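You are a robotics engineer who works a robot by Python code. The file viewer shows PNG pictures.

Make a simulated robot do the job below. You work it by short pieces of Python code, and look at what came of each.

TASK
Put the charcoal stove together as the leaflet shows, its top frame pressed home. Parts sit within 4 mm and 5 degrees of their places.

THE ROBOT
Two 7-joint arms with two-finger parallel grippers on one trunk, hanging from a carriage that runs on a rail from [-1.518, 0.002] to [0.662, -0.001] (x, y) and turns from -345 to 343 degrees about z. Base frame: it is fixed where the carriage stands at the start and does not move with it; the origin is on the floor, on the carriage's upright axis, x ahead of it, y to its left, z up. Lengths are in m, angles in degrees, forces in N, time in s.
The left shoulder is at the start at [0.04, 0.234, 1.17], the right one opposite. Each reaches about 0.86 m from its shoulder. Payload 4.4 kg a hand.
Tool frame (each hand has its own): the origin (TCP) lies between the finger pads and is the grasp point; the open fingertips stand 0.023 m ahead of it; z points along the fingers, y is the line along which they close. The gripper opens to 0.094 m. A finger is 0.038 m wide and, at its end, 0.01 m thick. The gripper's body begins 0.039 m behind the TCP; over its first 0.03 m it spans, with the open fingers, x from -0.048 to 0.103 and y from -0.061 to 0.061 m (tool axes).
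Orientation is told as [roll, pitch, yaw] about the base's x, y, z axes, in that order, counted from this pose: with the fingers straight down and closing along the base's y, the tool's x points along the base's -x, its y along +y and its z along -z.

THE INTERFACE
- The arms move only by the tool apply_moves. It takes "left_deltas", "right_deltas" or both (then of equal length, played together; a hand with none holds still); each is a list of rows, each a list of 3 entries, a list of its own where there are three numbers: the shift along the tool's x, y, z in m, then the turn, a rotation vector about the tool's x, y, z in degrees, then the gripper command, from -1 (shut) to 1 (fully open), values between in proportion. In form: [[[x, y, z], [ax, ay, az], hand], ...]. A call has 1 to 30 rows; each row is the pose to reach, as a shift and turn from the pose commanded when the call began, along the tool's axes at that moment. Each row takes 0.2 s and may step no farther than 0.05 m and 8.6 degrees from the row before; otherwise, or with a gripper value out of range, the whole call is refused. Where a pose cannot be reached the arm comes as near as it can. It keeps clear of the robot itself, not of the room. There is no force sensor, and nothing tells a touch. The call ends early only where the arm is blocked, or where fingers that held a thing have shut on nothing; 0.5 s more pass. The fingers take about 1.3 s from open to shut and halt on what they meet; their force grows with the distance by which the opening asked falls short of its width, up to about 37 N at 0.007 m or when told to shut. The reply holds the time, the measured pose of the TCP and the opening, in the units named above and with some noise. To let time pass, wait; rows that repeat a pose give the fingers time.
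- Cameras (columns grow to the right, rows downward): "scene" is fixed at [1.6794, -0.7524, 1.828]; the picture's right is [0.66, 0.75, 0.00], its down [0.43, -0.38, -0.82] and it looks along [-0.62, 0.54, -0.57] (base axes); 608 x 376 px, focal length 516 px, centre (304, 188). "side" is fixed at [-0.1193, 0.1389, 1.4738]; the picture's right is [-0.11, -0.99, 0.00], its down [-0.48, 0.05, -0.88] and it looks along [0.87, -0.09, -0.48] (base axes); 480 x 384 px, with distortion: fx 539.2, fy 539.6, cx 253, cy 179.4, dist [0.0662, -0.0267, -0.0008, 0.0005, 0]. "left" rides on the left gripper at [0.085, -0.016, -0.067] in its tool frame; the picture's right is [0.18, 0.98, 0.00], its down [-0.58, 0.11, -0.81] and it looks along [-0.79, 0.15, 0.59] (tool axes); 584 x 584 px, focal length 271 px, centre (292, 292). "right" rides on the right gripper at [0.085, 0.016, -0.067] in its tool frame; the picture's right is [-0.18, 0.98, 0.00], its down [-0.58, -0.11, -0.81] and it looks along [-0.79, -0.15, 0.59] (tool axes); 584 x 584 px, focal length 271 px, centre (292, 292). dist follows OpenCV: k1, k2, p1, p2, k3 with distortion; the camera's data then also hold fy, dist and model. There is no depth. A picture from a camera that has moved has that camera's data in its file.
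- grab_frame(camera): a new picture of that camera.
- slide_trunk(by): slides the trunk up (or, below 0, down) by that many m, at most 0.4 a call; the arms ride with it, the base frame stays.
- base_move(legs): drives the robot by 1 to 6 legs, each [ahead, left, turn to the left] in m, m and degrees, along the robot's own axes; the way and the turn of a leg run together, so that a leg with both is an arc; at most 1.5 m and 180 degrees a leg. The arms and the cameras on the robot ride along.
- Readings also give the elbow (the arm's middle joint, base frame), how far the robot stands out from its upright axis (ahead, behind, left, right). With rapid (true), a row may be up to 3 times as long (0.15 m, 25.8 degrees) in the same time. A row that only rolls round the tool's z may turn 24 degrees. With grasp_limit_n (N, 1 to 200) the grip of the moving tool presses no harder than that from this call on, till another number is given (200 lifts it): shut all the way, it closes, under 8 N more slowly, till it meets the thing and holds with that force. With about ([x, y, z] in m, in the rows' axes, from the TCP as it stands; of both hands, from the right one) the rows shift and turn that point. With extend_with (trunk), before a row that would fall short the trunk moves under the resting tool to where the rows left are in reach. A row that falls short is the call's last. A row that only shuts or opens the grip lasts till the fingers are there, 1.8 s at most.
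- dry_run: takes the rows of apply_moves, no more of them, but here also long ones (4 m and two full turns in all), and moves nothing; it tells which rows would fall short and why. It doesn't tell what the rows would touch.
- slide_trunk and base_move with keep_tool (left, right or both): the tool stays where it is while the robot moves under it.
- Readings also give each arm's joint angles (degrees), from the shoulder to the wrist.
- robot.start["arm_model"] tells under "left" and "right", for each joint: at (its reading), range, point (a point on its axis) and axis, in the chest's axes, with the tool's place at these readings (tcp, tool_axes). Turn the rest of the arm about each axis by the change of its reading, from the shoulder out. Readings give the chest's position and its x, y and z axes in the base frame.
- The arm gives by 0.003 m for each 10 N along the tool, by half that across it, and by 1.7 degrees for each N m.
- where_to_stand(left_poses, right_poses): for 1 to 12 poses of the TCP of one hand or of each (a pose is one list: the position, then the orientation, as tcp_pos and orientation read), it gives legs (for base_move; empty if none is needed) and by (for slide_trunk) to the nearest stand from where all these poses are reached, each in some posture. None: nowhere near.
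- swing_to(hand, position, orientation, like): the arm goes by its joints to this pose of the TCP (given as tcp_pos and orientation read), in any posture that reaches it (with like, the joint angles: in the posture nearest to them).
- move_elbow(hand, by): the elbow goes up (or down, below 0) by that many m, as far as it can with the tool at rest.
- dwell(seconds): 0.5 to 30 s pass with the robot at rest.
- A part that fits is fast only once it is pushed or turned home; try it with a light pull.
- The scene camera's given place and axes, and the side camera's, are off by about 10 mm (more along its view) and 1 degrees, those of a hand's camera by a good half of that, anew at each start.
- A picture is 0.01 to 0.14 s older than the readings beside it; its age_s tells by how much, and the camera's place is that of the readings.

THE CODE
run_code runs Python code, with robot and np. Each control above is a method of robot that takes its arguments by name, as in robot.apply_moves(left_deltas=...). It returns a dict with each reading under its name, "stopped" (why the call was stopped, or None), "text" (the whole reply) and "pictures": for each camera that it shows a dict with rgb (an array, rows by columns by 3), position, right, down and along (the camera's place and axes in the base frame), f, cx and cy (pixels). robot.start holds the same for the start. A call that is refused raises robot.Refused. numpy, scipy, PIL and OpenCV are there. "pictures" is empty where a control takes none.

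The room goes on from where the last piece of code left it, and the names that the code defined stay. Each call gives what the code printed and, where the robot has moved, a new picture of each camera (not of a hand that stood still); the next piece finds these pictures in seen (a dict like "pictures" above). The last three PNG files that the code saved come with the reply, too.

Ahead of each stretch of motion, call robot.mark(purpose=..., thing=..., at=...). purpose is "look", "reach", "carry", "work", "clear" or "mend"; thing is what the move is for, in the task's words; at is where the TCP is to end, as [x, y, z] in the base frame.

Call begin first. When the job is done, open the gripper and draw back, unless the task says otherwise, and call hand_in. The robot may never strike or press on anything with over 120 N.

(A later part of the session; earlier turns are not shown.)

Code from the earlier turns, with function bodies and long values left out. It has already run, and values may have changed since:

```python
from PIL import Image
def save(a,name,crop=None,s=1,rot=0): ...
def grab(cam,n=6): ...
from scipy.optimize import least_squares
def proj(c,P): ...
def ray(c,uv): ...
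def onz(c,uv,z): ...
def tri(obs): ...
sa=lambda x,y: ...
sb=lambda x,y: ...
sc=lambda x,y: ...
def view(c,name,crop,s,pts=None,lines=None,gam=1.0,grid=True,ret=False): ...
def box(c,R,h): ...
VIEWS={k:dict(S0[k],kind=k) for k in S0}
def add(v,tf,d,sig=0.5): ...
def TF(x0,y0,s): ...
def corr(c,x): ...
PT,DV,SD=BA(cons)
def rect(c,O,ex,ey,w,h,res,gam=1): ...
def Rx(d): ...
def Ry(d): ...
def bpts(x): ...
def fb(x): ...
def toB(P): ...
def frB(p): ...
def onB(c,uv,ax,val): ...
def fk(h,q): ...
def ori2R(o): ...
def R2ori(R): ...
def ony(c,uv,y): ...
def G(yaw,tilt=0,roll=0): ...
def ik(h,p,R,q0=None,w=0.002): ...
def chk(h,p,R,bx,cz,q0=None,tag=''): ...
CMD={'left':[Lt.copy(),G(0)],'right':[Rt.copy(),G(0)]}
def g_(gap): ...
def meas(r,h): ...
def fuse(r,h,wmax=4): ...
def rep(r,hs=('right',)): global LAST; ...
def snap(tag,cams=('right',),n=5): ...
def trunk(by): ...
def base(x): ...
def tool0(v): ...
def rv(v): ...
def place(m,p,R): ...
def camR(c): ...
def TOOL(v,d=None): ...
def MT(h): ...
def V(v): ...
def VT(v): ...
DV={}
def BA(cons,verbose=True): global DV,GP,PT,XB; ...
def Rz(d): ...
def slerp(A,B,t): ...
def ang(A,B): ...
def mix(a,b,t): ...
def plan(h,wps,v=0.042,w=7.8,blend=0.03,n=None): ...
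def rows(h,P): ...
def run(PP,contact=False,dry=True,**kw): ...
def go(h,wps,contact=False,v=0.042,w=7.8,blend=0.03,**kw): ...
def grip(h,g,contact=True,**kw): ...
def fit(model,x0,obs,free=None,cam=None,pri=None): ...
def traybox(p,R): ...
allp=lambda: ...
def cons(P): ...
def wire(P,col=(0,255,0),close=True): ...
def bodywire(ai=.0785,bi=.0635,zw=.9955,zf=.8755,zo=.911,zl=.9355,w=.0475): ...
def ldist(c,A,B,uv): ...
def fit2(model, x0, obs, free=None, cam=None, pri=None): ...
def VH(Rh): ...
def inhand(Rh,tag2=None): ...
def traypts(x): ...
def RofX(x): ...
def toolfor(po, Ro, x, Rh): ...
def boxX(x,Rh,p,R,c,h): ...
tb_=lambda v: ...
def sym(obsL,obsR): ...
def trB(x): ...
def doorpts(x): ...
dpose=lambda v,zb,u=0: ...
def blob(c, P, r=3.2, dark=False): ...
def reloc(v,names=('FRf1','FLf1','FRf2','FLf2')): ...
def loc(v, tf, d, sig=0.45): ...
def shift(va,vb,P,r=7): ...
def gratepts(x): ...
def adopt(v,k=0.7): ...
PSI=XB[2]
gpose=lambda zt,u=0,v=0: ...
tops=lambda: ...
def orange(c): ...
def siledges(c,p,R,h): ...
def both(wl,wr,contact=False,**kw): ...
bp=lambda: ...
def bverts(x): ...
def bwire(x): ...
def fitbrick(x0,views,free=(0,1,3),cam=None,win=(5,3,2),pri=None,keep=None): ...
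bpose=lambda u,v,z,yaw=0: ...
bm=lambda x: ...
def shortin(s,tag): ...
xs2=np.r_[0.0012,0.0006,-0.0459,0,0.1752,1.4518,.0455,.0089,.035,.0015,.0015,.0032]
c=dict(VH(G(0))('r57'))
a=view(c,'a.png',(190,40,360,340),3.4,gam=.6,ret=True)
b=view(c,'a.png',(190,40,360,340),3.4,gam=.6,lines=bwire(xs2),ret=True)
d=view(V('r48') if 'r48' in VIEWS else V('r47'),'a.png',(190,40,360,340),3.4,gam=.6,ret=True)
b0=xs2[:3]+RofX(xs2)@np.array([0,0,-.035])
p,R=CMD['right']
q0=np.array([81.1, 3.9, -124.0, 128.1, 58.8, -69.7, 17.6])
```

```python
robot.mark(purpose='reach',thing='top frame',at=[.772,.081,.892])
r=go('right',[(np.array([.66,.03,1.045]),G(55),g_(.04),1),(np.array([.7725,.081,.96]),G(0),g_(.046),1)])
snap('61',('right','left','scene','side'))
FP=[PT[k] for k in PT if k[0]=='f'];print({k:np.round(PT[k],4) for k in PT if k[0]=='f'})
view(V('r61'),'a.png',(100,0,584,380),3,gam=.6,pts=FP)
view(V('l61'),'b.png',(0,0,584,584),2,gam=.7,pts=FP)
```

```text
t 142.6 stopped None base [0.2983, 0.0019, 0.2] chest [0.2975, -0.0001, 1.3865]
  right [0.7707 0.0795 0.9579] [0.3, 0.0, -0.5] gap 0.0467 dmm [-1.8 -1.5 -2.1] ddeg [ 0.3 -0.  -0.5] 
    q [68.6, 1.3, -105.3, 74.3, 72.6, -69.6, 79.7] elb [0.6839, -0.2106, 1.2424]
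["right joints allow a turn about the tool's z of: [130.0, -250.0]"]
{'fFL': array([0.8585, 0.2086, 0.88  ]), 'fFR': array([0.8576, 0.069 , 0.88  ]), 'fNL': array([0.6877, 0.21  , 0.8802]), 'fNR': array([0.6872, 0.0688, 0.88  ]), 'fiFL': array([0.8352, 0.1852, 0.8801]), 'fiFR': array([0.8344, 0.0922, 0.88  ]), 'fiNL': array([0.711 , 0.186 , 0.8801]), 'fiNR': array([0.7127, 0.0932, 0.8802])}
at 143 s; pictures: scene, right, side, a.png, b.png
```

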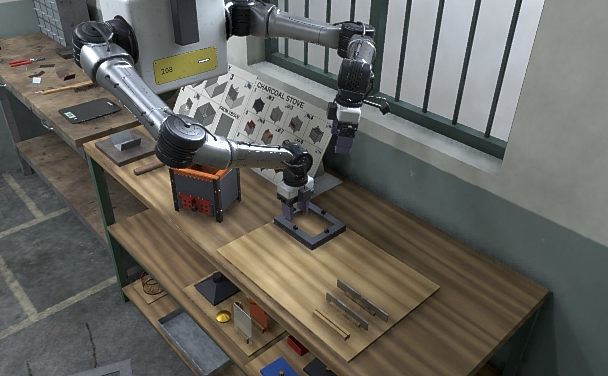

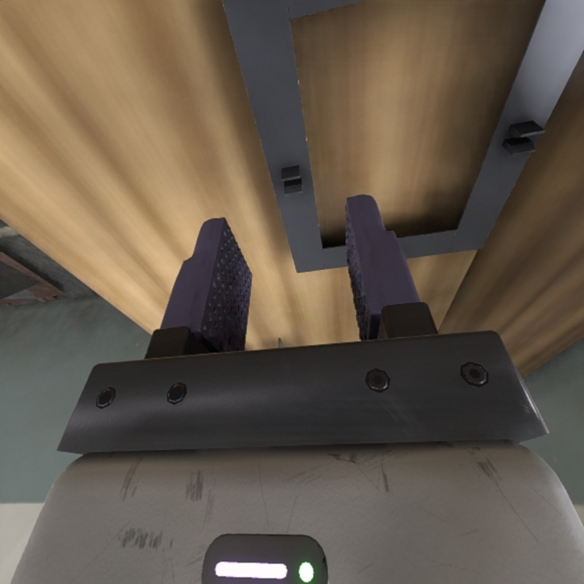

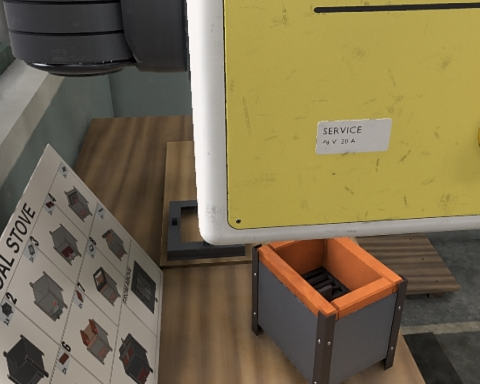

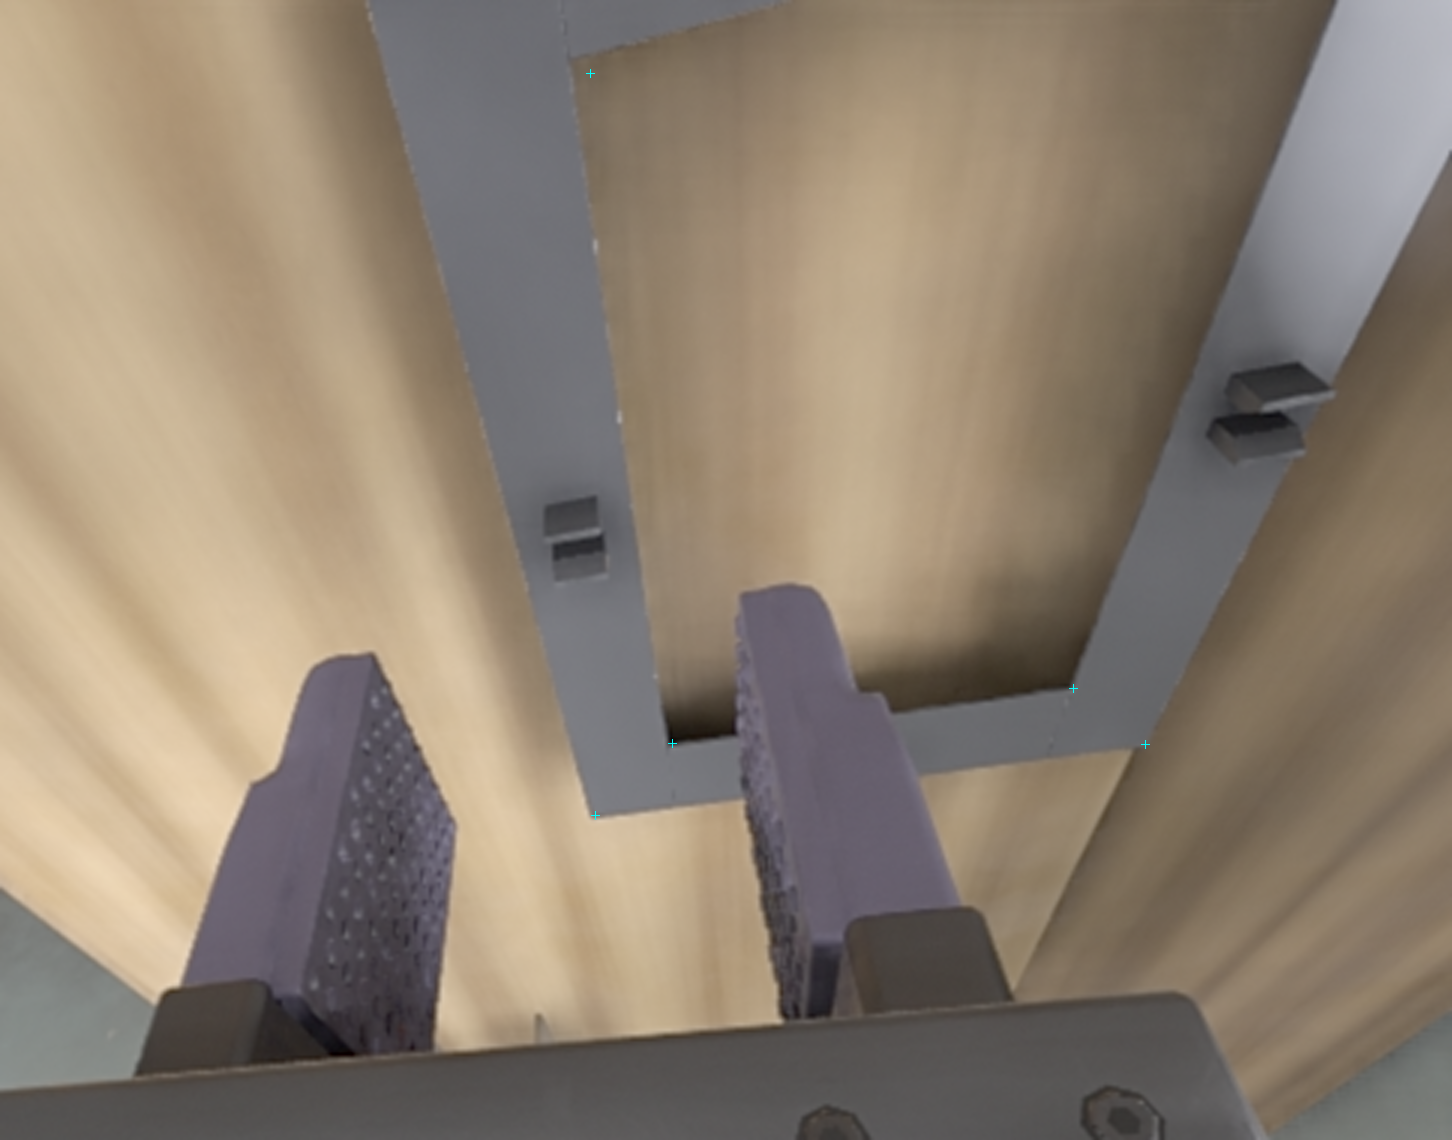

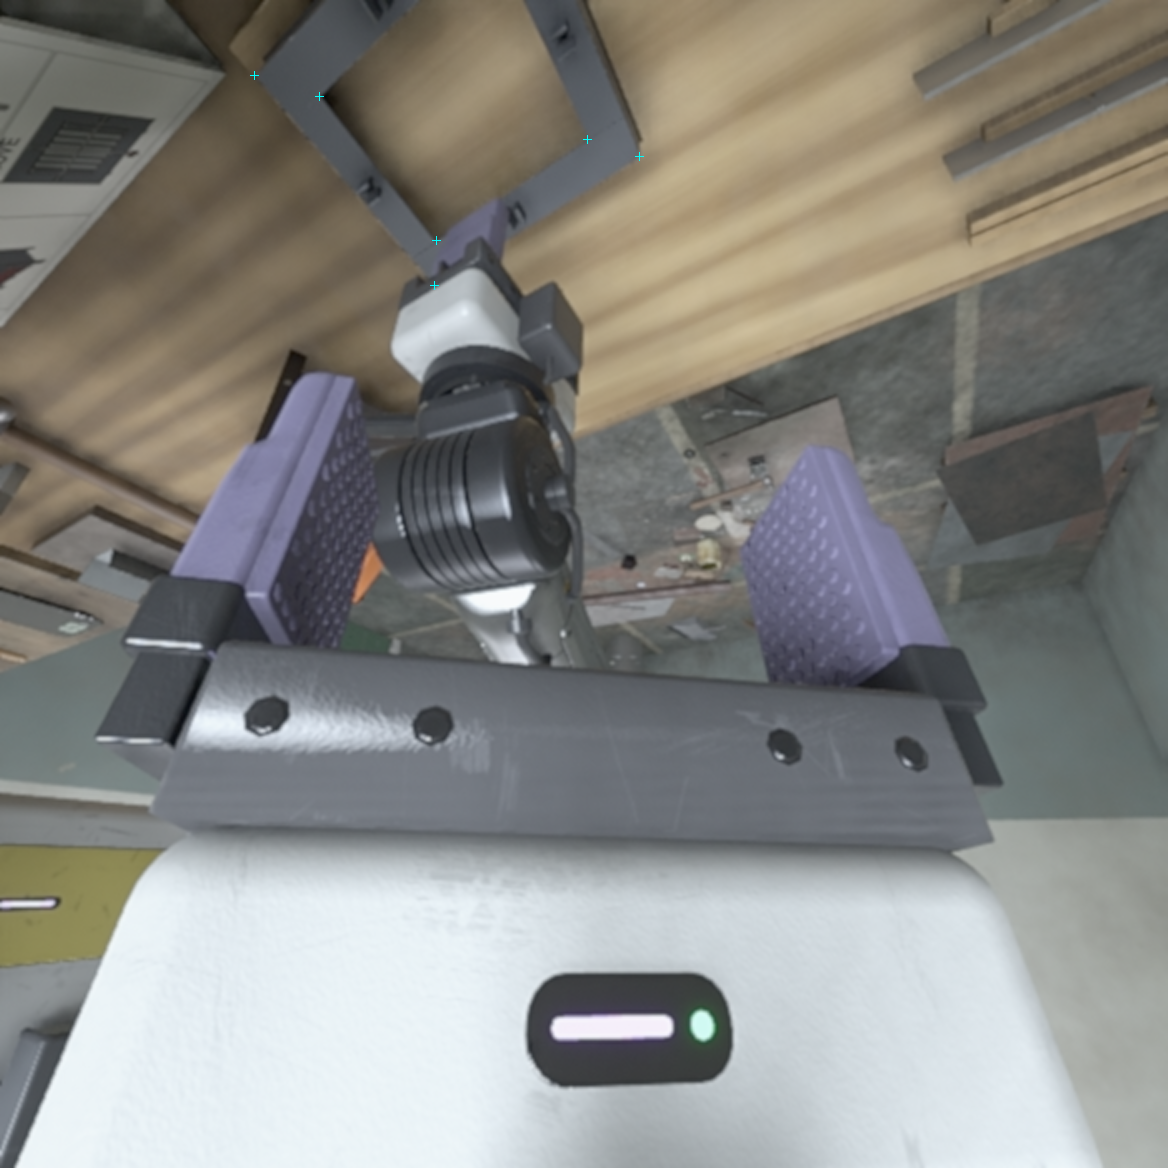

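```python
def fm(x):
    R=RofX(x);a,b,ai,bi=x[6:10];P={}
    for n,s in(('N',-1),('F',1)):
        for m,t_ in(('R',-1),('L',1)):
            P[n+m]=x[:3]+R@[s*a,t_*b,0];P['i'+n+m]=x[:3]+R@[s*ai,t_*bi,0];P['b'+n+m]=x[:3]+R@[s*a,t_*b,-.021]
    return P
def fwire(x,bot=False):
    P=fm(x);o=['NR','FR','FL','NL']
    return [(P[p+o[i]],P[p+o[(i+1)%4]]) for p in(('','i','b') if bot else('','i')) for i in range(4)]
t61=TF(100,0,3);t=TF(0,0,2.7)
xf=fit2(fm,[.7728,.139,.88,-.2,0,0,.0855,.0705,.0615,.0465],[
 ('r61',t61,[('FR',(592,816)),('FL',(1145,745)),('iFR',(669,743)),('iFL',(1074,689)),('iNR',(570,58)),(('NR','FR'),(367,2)),(('NR','FR'),(512,520)),(('iNL','iFL'),(1336,2)),(('NL','FL'),(1450,152)),(('iNR','iNL'),(790,2))]),
 ('r60',t,[('NR',(261,329)),('iNR',(203,380)),('iNL',(278,597)),('NL',(353,647))]),
 ('r59',t,[('NR',(189,396)),('iNR',(128,451)),('iNL',(231,667)),('NL',(312,716))]),
 ('r48',TF(190-1156/3.4,40,3.4),[('NR',(1444,777)),('iNR',(1547,786)),('iNL',(1686,903)),('NL',(1666,951))])][:3],free=(0,1,2,3,6,7,8,9))
best=[]
for k in VIEWS:
    if VIEWS[k].get('kind') in('left','right'):
        c=V(k)
        for nm,P in(('N',[.699,.139,.885]),('R',[.772,.081,.885]),('L',[.773,.197,.885]),('F',[.846,.139,.885]),('cNR',[.687,.069,.87])):
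            P=np.array(P);uv=proj(c,P);d=(P-c['position'])@c['along']
            if d>0 and 15<uv[0]<570 and 15<uv[1]<330: best.append((round(d,3),k,nm,np.round(uv),np.round(c['position']-P,2)))
for b in sorted(best,key=lambda b:b[0])[:25]: print(b)
```

```text
fit [ 0.7711  0.1371  0.8828 -0.0646  0.      0.      0.0841  0.0691  0.0606  0.0461] 
 +- [0.0002 0.0001 0.0002 0.0588 0.0002 0.0001 0.0002 0.0001] 
 res [-0.4  0.9 -0.1  0.  -0.6  0.4 -0.3 -1.   0.5  0.5  0.7 -0.7 -0.  -0.1  0.4 -0.1 -0.2 -0.1  0.5  1.4 -0.2 -0.1 -0.4 -0.4  0.1 -0.3  0.1  0.5  0.4  0.3  0.2]
(np.float64(0.108), 'r19', 'N', array([193.,  45.]), array([-0.01, -0.05,  0.14]))
(np.float64(0.135), 'r61', 'L', array([524., 137.]), array([-0.08, -0.1 ,  0.14]))
(np.float64(0.151), 'r61', 'R', array([294., 177.]), array([-0.08,  0.01,  0.14]))
(np.float64(0.156), 'l30', 'cNR', array([196., 308.]), array([-0.06, -0.13,  0.08]))
(np.float64(0.163), 'r49', 'cNR', array([477., 209.]), array([ 0.02, -0.15,  0.14]))
(np.float64(0.201), 'r61', 'F', array([389., 255.]), array([-0.16, -0.04,  0.14]))
(np.float64(0.204), 'r49', 'N', array([485., 291.]), array([ 0.01, -0.22,  0.12]))
(np.float64(0.204), 'r49', 'R', array([361., 291.]), array([-0.06, -0.16,  0.12]))
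(np.float64(0.211), 'r59', 'cNR', array([ 78., 140.]), array([-0.14, -0.14,  0.22]))
(np.float64(0.213), 'l29', 'cNR', array([216., 245.]), array([-0.06, -0.15,  0.15]))
(np.float64(0.217), 'l29', 'R', array([112., 273.]), array([-0.15, -0.16,  0.14]))
(np.float64(0.217), 'r48', 'cNR', array([435., 170.]), array([ 0.02, -0.16,  0.21]))
(np.float64(0.231), 'r20', 'F', array([429., 280.]), array([ 0.21, -0.05,  0.14]))
(np.float64(0.235), 'r17', 'cNR', array([ 32., 274.]), array([-0.15, -0.28,  0.08]))
(np.float64(0.235), 'r18', 'cNR', array([ 32., 275.]), array([-0.15, -0.28,  0.08]))
(np.float64(0.237), 'r60', 'cNR', array([103., 116.]), array([-0.14, -0.14,  0.26]))
(np.float64(0.239), 'r20', 'R', array([530., 286.]), array([0.28, 0.01, 0.14]))
(np.float64(0.24), 'r28', 'cNR', array([ 20., 140.]), array([-0.2 , -0.17,  0.25]))
(np.float64(0.242), 'r9', 'cNR', array([ 46., 314.]), array([-0.15, -0.28,  0.07]))
(np.float64(0.243), 'r16', 'cNR', array([ 35., 219.]), array([-0.15, -0.28,  0.13]))
(np.float64(0.246), 'l31', 'cNR', array([547., 257.]), array([-0.14, -0.07,  0.3 ]))
(np.float64(0.246), 'l32', 'cNR', array([547., 257.]), array([-0.14, -0.07,  0.3 ]))
(np.float64(0.246), 'l33', 'cNR', array([546., 258.]), array([-0.14, -0.07,  0.3 ]))
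(np.float64(0.246), 'r58', 'cNR', array([105., 110.]), array([-0.14, -0.14,  0.28]))
(np.float64(0.247), 'l34', 'cNR', array([546., 258.]), array([-0.14, -0.07,  0.3 ]))
at 143 s; pictures: none, as the robot has not moved
```

```python
def tile(L,name,n=3):
    ims=[view(V(k),'',(x,y,x+w,y+w),s,gam=g,ret=True,**kw) for k,x,y,w,s,g,kw in L]
    while len(ims)%n: ims.append(np.zeros_like(ims[0]))
    Image.fromarray(np.vstack([np.hstack(ims[i:i+n]) for i in range(0,len(ims),n)])).save(name)
tile([('r19',143,0,100,6,.6,{}),('r61',484,87,100,6,.6,{}),('r61',244,127,100,6,.6,{}),('l30',146,258,100,6,.6,{}),('r49',427,159,100,6,.6,{}),('l29',166,195,100,6,.6,{})],'a.png')
view(V('r19'),'b.png',(0,0,584,380),2.7,gam=.6,lines=fwire(xf))
view(V('r49'),'c.png',(184,100,584,400),4,gam=.6,lines=fwire(xf))
```

```text
at 143 s; pictures: a.png, b.png, c.png
```

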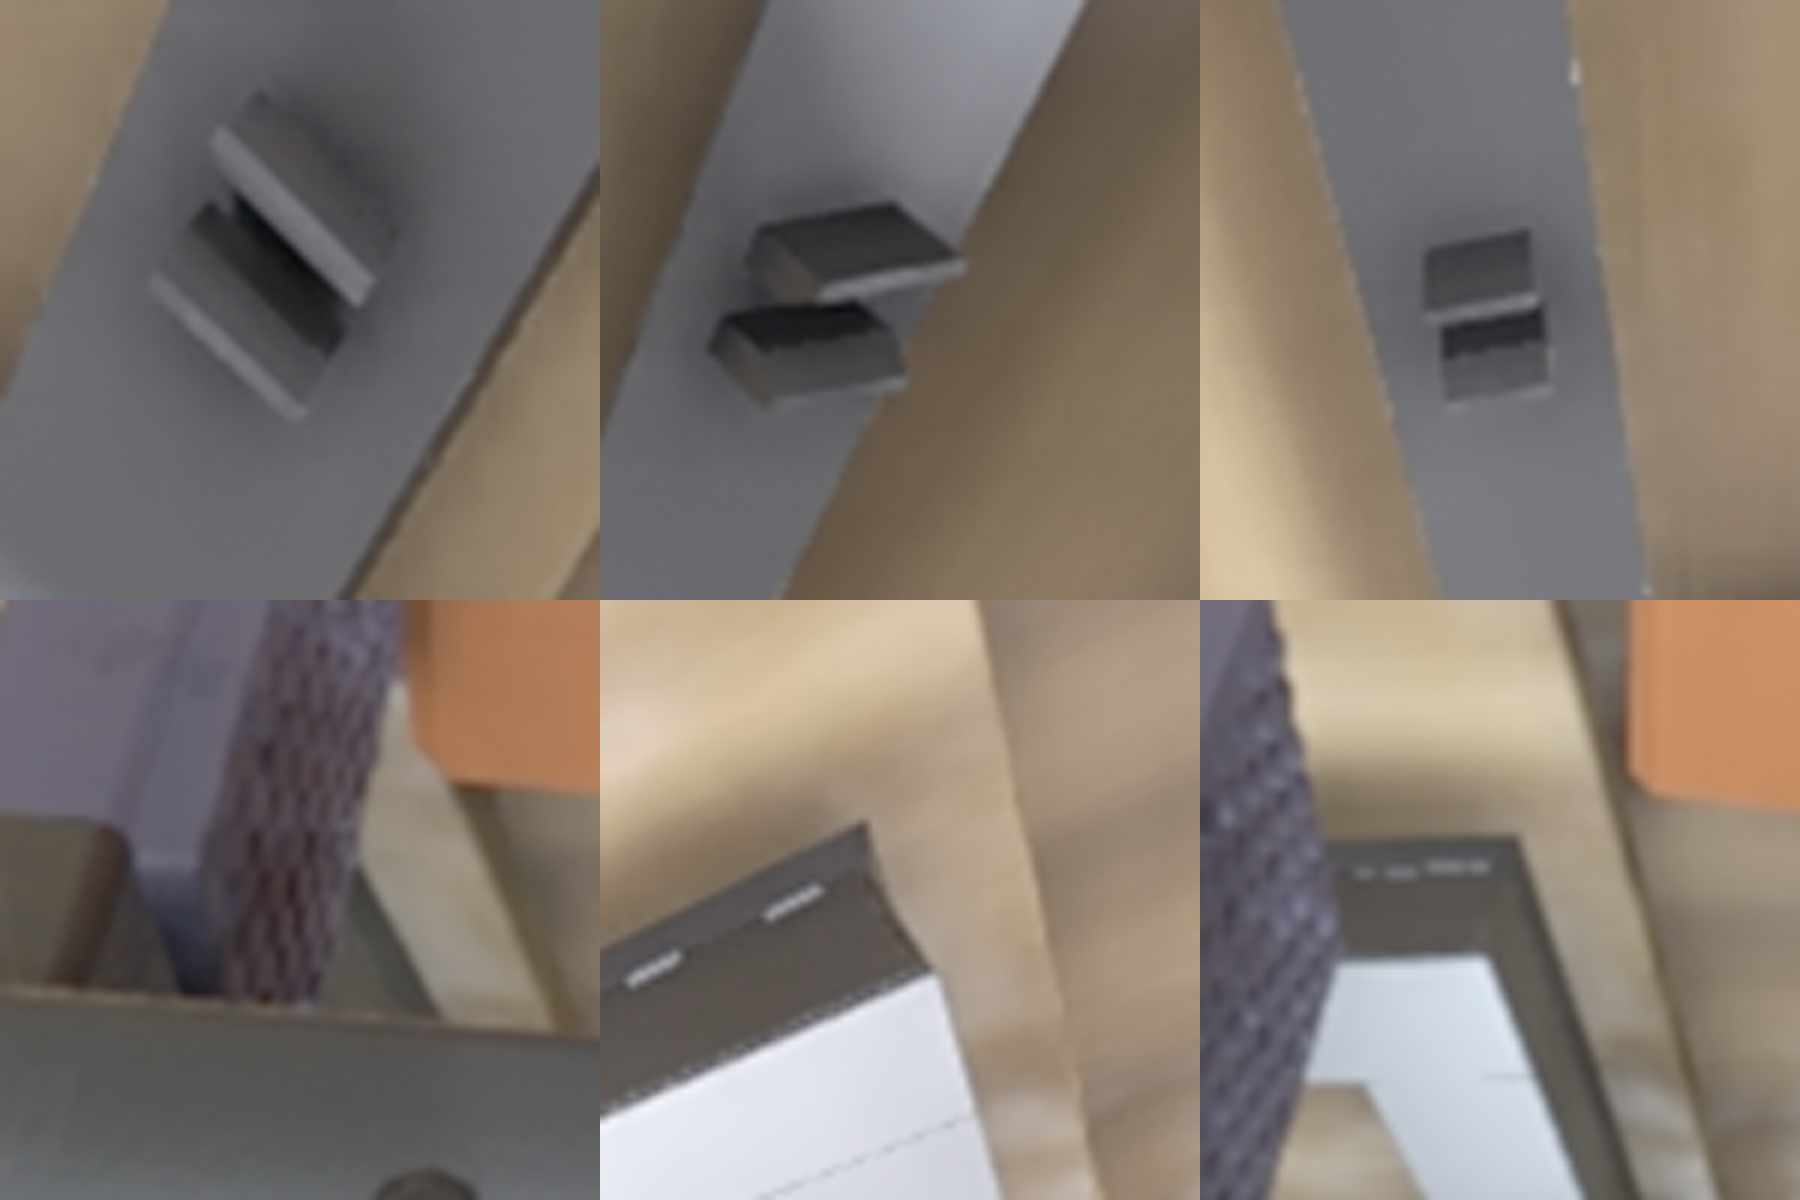

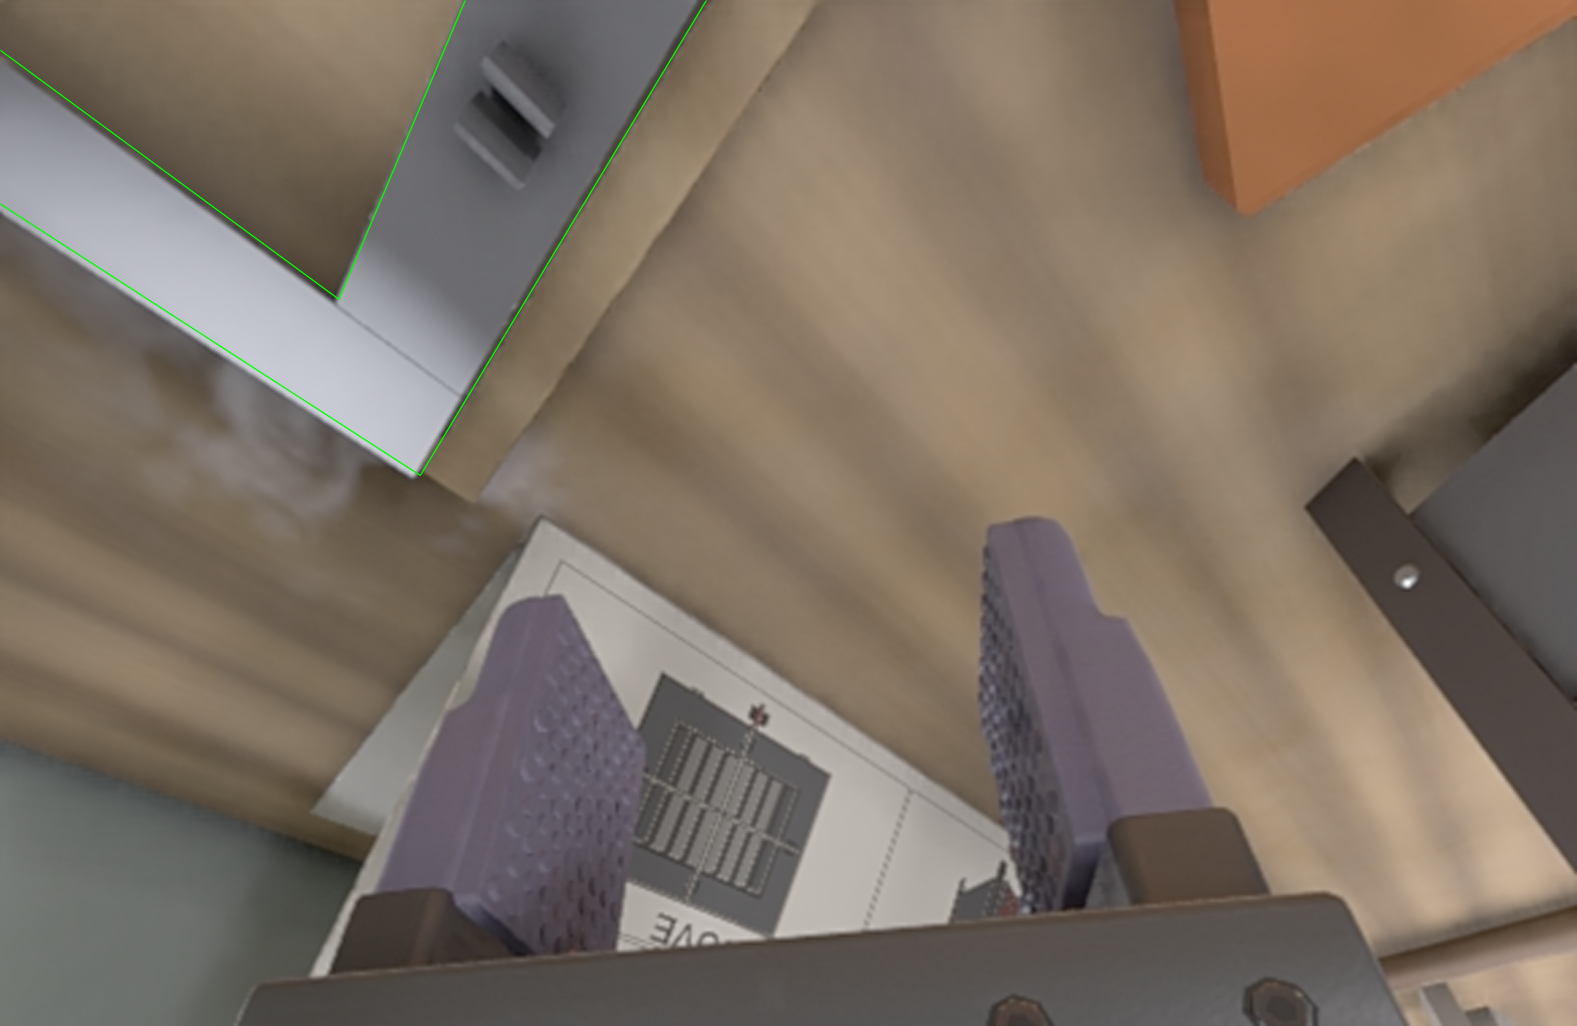

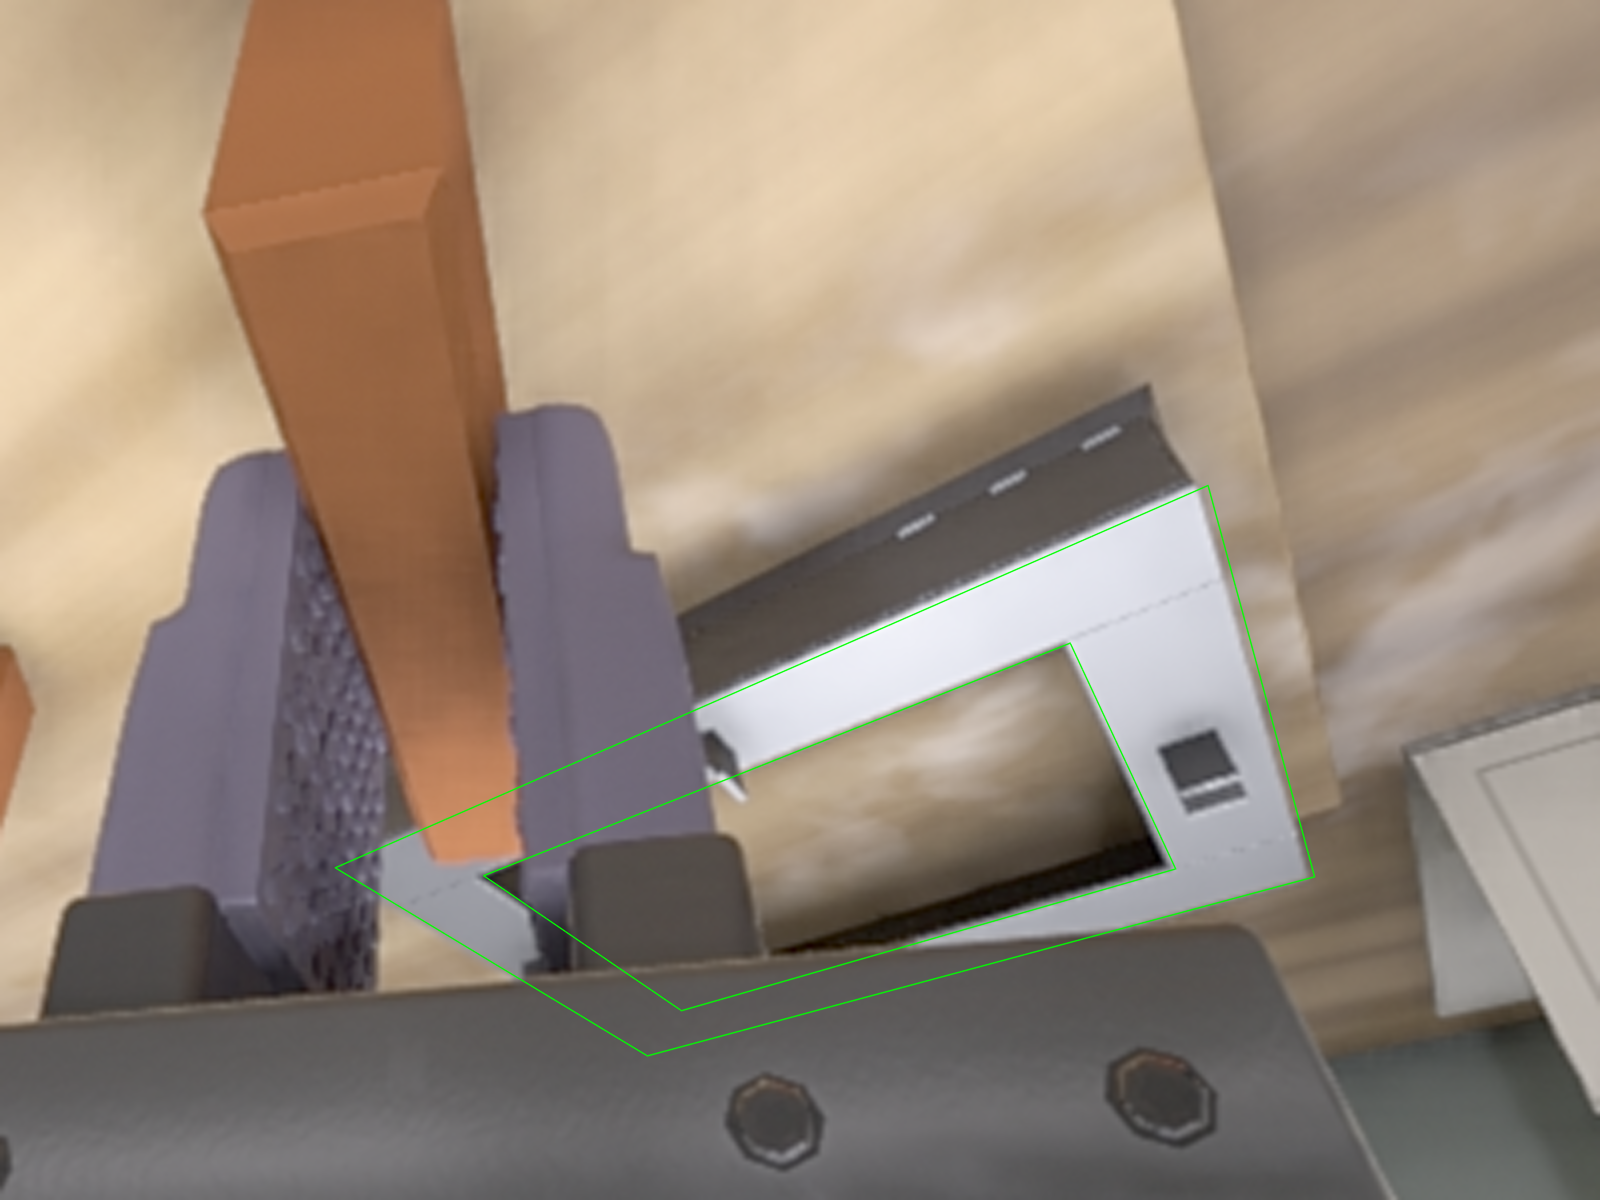

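```python
def fitv(model,x0,obs,free,pri=None,sig=.5,keep=False):
    x0=np.array(x0,float);free=list(free);vs=sorted({o[0] for o in obs});n=len(free)
    def f(y):
        x=x0.copy();x[free]=y[:n];P=model(x);r=[]
        C={v:(place(MT(VIEWS[v]['kind']),*TOOL(v,y[n+6*i:n+6*i+6])) if VIEWS[v]['kind'] in('left','right') else V(v)) for i,v in enumerate(vs)}
        for v,tf,d in obs:
            for k,xy in d:
                if isinstance(k,str): r+=list(proj(C[v],P[k])-tf(*xy))
                else: r.append(ldist(C[v],P[k[0]],P[k[1]],tf(*xy)))
        r=list(np.array(r)/sig);f.m=len(r)
        for i,v in enumerate(vs):
            d=y[n+6*i:n+6*i+6]
            r+=list((d-DV[v])/np.array([.0004]*3+[.0015]*3)) if v in DV else list(d/np.array([.0008]*3+[.002]*3))
        return np.array(r+(list(pri(x)) if pri else []))
    s=least_squares(f,np.r_[x0[free],np.zeros(6*len(vs))],x_scale='jac');x0[free]=s.x[:n]
    print('fit',x0,'\n +-',np.sqrt(np.diag(np.linalg.pinv(s.jac.T@s.jac)))[:n],'\n res',np.round(s.fun[:f.m]*sig,1))
    for i,v in enumerate(vs):
        d=s.x[n+6*i:n+6*i+6];print(v,np.round(d[:3]*1000,1),np.round(np.degrees(d[3:]),2))
        if keep and v in keep: DV[v]=d
    return x0
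def fm(x):
    R=RofX(x);a,b,ai,bi,h1,h2,fl=x[6:13];P={}
    for n,s in(('N',-1),('F',1)):
        for m,t_ in(('R',-1),('L',1)):
            P[n+m]=x[:3]+R@[s*a,t_*b,0];P['i'+n+m]=x[:3]+R@[s*ai,t_*bi,0];P['k'+n+m]=x[:3]+R@[s*a,t_*b,-h1];P['b'+n+m]=x[:3]+R@[s*a,t_*(b+fl),-h2]
    return P
obsF=[
 ('r61',t61,[('FR',(592,816)),('FL',(1145,745)),('iFR',(669,743)),('iFL',(1074,689)),('iNR',(570,58)),(('NR','FR'),(367,2)),(('NR','FR'),(512,520)),(('iNL','iFL'),(1336,2)),(('NL','FL'),(1450,152)),(('iNR','iNL'),(790,2))]),
 ('r60',t,[('NR',(261,329)),('iNR',(203,380)),('iNL',(278,597)),('NL',(353,647))]),
 ('r59',t,[('NR',(189,396)),('iNR',(128,451)),('iNL',(231,667)),('NL',(312,716))]),
 ('r19',t,[('iNL',(337,302)),('NL',(414,478)),(('NL','FL'),(1,211)),(('iNL','iFL'),(1,57)),(('iNR','iNL'),(463,1))]),
 ('r49',TF(184,100,4),[('NR',(1196,485)),('iNR',(1065,644)),('iNL',(1169,869)),('NL',(1309,878)),('kNR',(1151,417)),('bNR',(1150,382))]),
 ('l29',TF(166-200,195-100,6),[('NR',(1487,956)),('iNR',(1367,1084))]),
 ('l61',TF(0,0,2),[('FL',(255,76)),('iFL',(320,96))][:0]+[('NL',(255,76)),('iNL',(320,96))][:0])]
xf=fitv(fm,[.7728,.139,.88,-.2,0,0,.0855,.0705,.0615,.0465,.015,.021,.002],obsF[:-1],free=(0,1,2,3,6,7,8,9,10,11,12),pri=lambda x:[(x[2]-x[11]-.8588)/.0005,(x[6]-.0853)/.0005,(x[7]-.0702)/.0005],keep=('r61',))
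print(TOOL('r61')[0],R2ori(TOOL('r61')[1]),CMD['right'][0],R2ori(CMD['right'][1]))
```

```text
fit [ 0.7729  0.139   0.88   -0.1957  0.      0.      0.0853  0.0702  0.0616  0.0467  0.0168  0.0204  0.0035] 
 +- [0.0004 0.0005 0.0005 0.0821 0.0003 0.0002 0.0002 0.0002 0.0005 0.0007 0.0009] 
 res [-0.3  0.7  0.1 -0.  -0.4  0.4 -0.5 -0.9  0.8  0.3  0.6 -0.7 -0.2  0.1  0.5 -0.1 -0.5 -0.2  0.5  1.1 -0.  -0.5 -0.  -0.2 -0.3 -0.  -0.1  0.4  0.3  0.1  0.2
 -0.6  0.2  0.5 -0.3 -0.3  0.1  0.   1.2  0.1 -0.1 -0.3  0.3 -0.  -0.2 -0.1  1.  -0.6 -2.2  0.7  0.2  0.5 -0.3 -0.5]
l29 [-0.3 -0.2  0.6] [-0.16 -0.03 -0.03]
r19 [ 0.8 -0.9 -0.4] [-0.03 -0.02 -0.01]
r49 [-0.1 -0.5 -0.6] [-0.05 -0.06  0.03]
r59 [-0.7 -0.4 -0.2] [-0.01  0.05  0.07]
r60 [-0.5 -0.1 -0.3] [-0.04  0.06  0.07]
r61 [ 0.3  1.3 -0.5] [-0.07 -0.04 -0.16]
[0.7714 0.0807 0.959 ] [ 0.253  -0.08   -0.5728] [0.7721 0.0807 0.9596] [ 0.06   -0.0002 -0.1   ]
at 143 s; pictures: none, as the robot has not moved
```

```python
adopt('r61',.8)
pg=np.array([.7727,.0806,.891]);Rg=G(-.2)
r=run({'right':[(pg+[0,0,z],Rg,g_(.046)) for z in(.045,.022,.008,0)]});snap('62')
print(TOOL('r62')[0],R2ori(TOOL('r62')[1]))
grip('right',-1);snap('63')
robot.mark(purpose='carry',thing='top frame',at=[float(a) for a in frB([0,-.0585,1.026])])
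p,R=CMD['right']
r=run({'right':[(p+[0,y,z],R,-1) for y,z in((0,.005),(0,.015),(-.002,.028),(-.006,.04))]},contact=True);snap('64',('right','left','scene','side'))
a=view(V('r63'),'',(100,0,584,380),1.9,gam=.6,ret=True,lines=fwire(xf));b=view(V('r64'),'',(100,0,584,380),1.9,gam=.6,ret=True)
Image.fromarray(np.hstack([a,b])).save('a.png')
view(V('l64'),'b.png',(80,0,380,230),5,gam=.7)
```

```text
t 143.7 stopped None base [0.2983, 0.0019, 0.2] chest [0.2974, -0.0001, 1.3865]
  right [0.7735 0.0806 0.8901] [-0.4, 0.0, 0.2] gap 0.0467 dmm [ 0.8  0.  -0.9] ddeg [-0.4 -0.   0.4] 
    q [61.7, -2.4, -106.8, 62.2, 69.9, -65.0, 73.5] elb [0.6626, -0.1872, 1.2007]
["right joints allow a turn about the tool's z of: [100.0, -240.0]"]
[0.7732 0.0802 0.8912] [-0.3829 -0.0275  0.2215]
t 144.9 stopped None base [0.2983, 0.0019, 0.2] chest [0.2975, -0.0001, 1.3865]
  right [0.7735 0.0807 0.8902] [-0.4, 0.0, 0.2] gap 0.0232 dmm [ 0.6  0.1 -0.6] ddeg [-0.32 -0.    0.32] 
    q [61.7, -2.4, -106.8, 62.3, 69.8, -65.0, 73.7] elb [0.6626, -0.1872, 1.2007]
["right joints allow a turn about the tool's z of: [100.0, -240.0]"]
t 146.2 stopped None base [0.2983, 0.0019, 0.2] chest [0.2973, -0.0, 1.3861]
  right [0.7743 0.074  0.9311] [-0.2, 0.1, 0.0] gap 0.0232 dmm [ 1.4 -0.6  0.3] ddeg [-0.12  0.1   0.12] 
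    q [66.1, 0.7, -106.3, 70.6, 71.3, -67.7, 77.1] elb [0.6792, -0.2088, 1.2287]
["right joints allow a turn about the tool's z of: [100.0, -250.0]"]
at 146 s; pictures: scene, right, side, a.png, b.png
```

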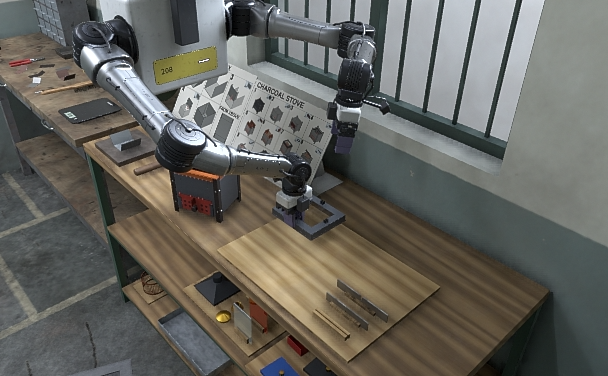

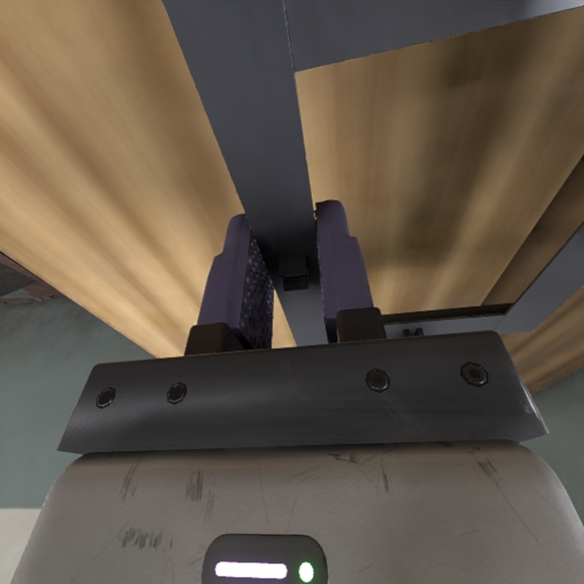

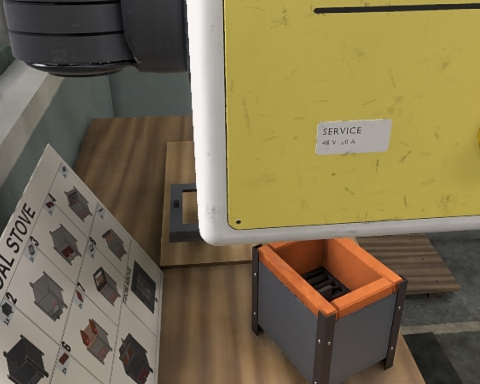

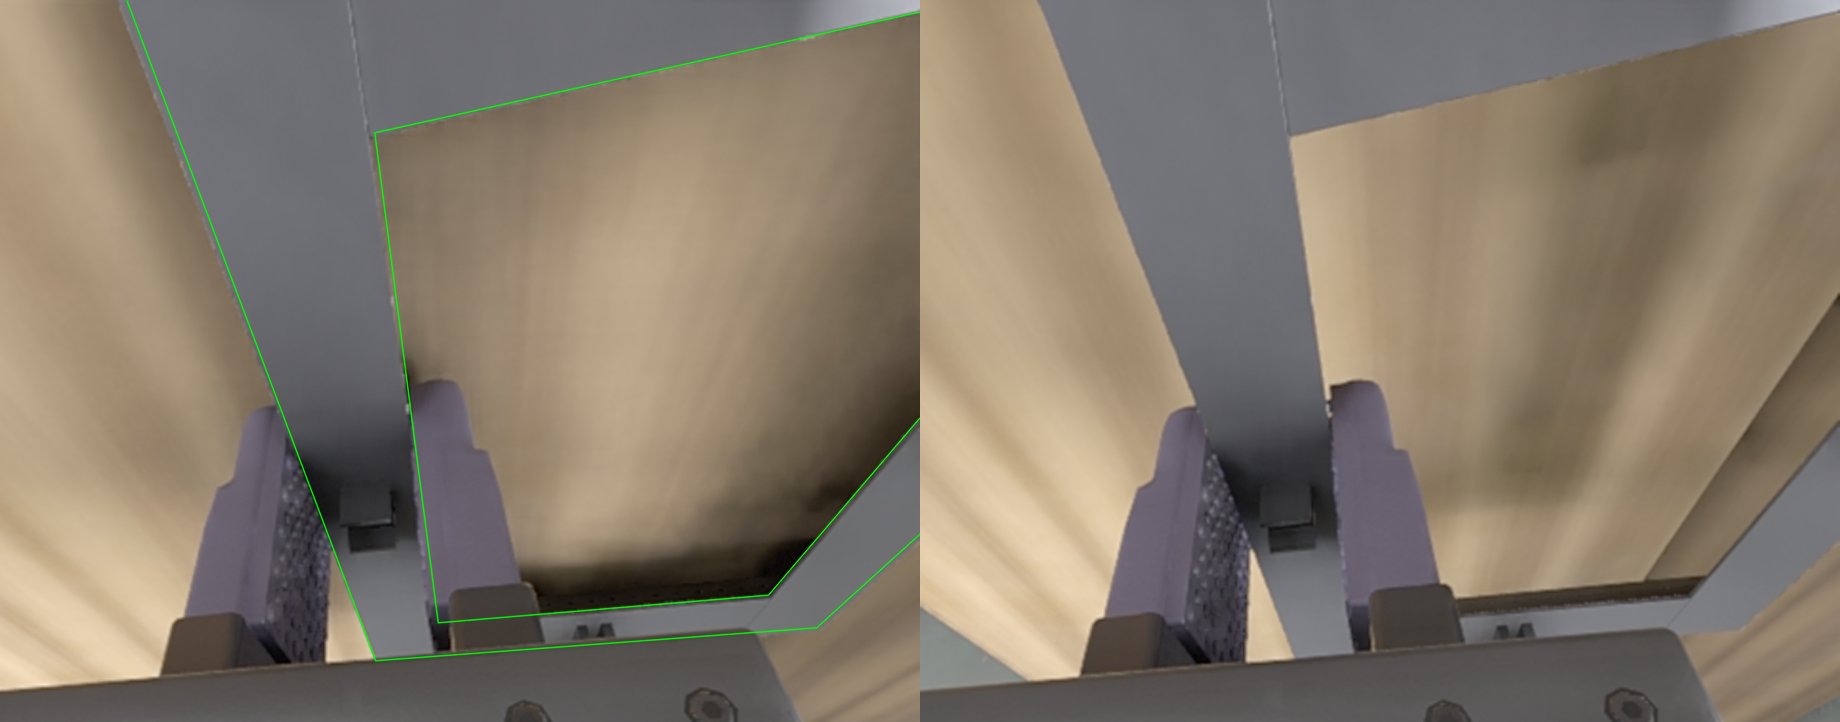

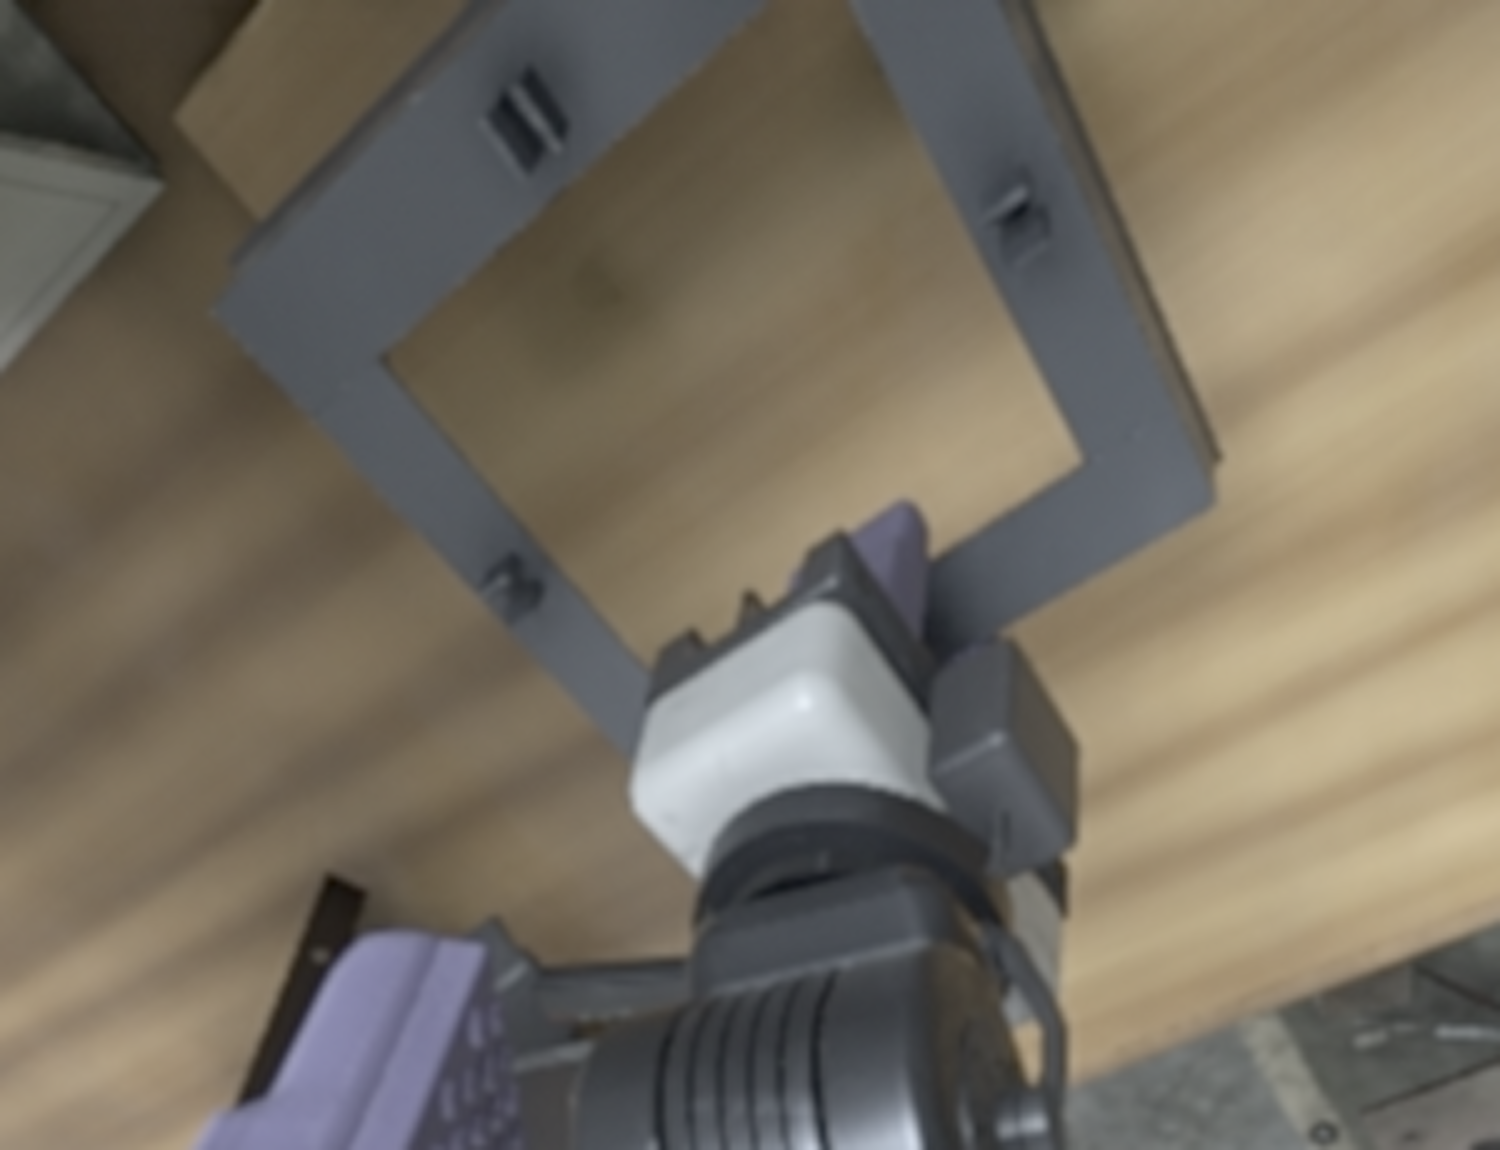

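```python
ph=frB([0,-.0585,1.07]);dx=.06-LAST['chest position'][0];print(ph,dx)
r=go('right',[(np.array([.76,.02,.99]),G(10),-1,.7),(ph-[dx,0,0],G(PSI),-1,.7)])
base(.06)
snap('65',('right','left','scene'))
view(V('r65'),'a.png',(0,0,584,380),2.7,gam=.6,pts=tops())
view(V('l65'),'b.png',(120,60,460,340),4.5,gam=.7,pts=tops())
```

```text
[ 0.4894 -0.0744  1.07  ] -0.2373
Traceback (most recent call last):
  File "code83", line 2, in <module>
    r=go('right',[(np.array([.76,.02,.99]),G(10),-1,.7),(ph-[dx,0,0],G(PSI),-1,.7)])
  File "code17", line 42, in go
    def go(h,wps,contact=False,v=0.042,w=7.8,blend=0.03,**kw): return run({h:plan(h,wps,v,w,blend)},contact,**kw)
                                                                      ~~~^^^^^^^^^^^^^^^^^^^^^^^^^^^^^^^^^^^^^^^^
  File "code17", line 31, in run
    r=robot.apply_moves(**args,**kw)
Refused: row 2 steps farther than a row can; nothing moved
at 146 s; pictures: scene, side
```

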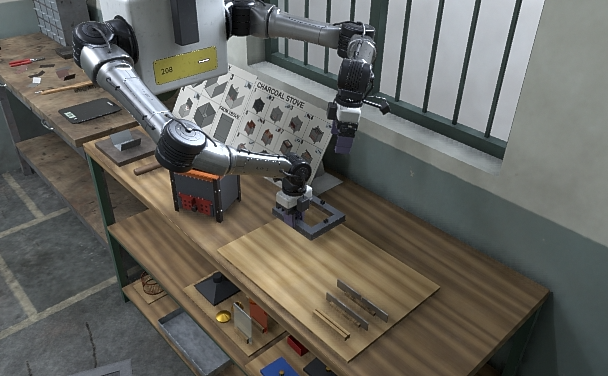

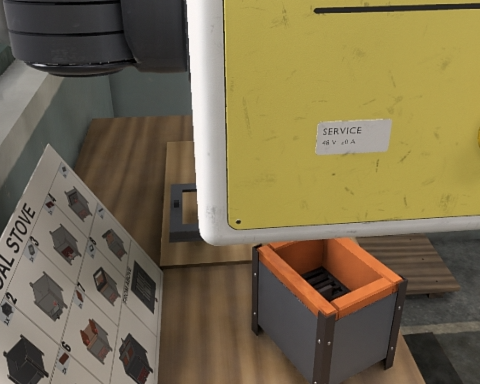

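```python
r=go('right',[(np.array([.76,.02,.99]),G(10),-1,.03),(ph-[dx,0,0],G(PSI),-1,.03)])
base(.06)
snap('65',('right','left','scene'))
view(V('r65'),'a.png',(0,0,584,380),2.7,gam=.6,pts=tops())
view(V('l65'),'b.png',(120,60,460,340),4.5,gam=.7,pts=tops())
```

```text
t 148.4 stopped None base [0.2983, 0.0019, 0.2] chest [0.2974, -0.0, 1.3864]
  right [ 0.7271 -0.0749  1.0714] [-0.3, -0.2, 25.5] gap 0.0232 dmm [ 0.4 -0.5  1.4] ddeg [-0.18 -0.31 -0.06] 
    q [82.3, 27.9, -106.9, 111.6, 75.3, -73.8, 61.6] elb [0.681, -0.384, 1.3318]
["right joints allow a turn about the tool's z of: [130.0, -230.0]"]
t 150.4 stopped None base [0.0625, -0.0012, 0.3] chest [0.0632, -0.0002, 1.3866]
  left [0.6357 0.1497 1.2089] [0.0, -8.0, -130.0] gap 0.0935 dmm [ 3.2  1.2 -0.9] ddeg [-0. -0. -0.] 
    q [83.2, 32.4, -82.2, 86.9, 91.8, -91.9, -75.9] elb [0.4328, 0.4087, 1.3495]
  right [ 0.4932 -0.0737  1.0709] [0.1, -0.1, 25.5] gap 0.0232 dmm [3.8 0.8 0.6] ddeg [ 0.17  0.01 -0.05] 
    q [82.2, 28.0, -106.8, 111.5, 75.5, -73.7, 61.4] elb [0.4472, -0.3811, 1.3283]
at 150 s; pictures: scene, right, left, side, a.png, b.png
```

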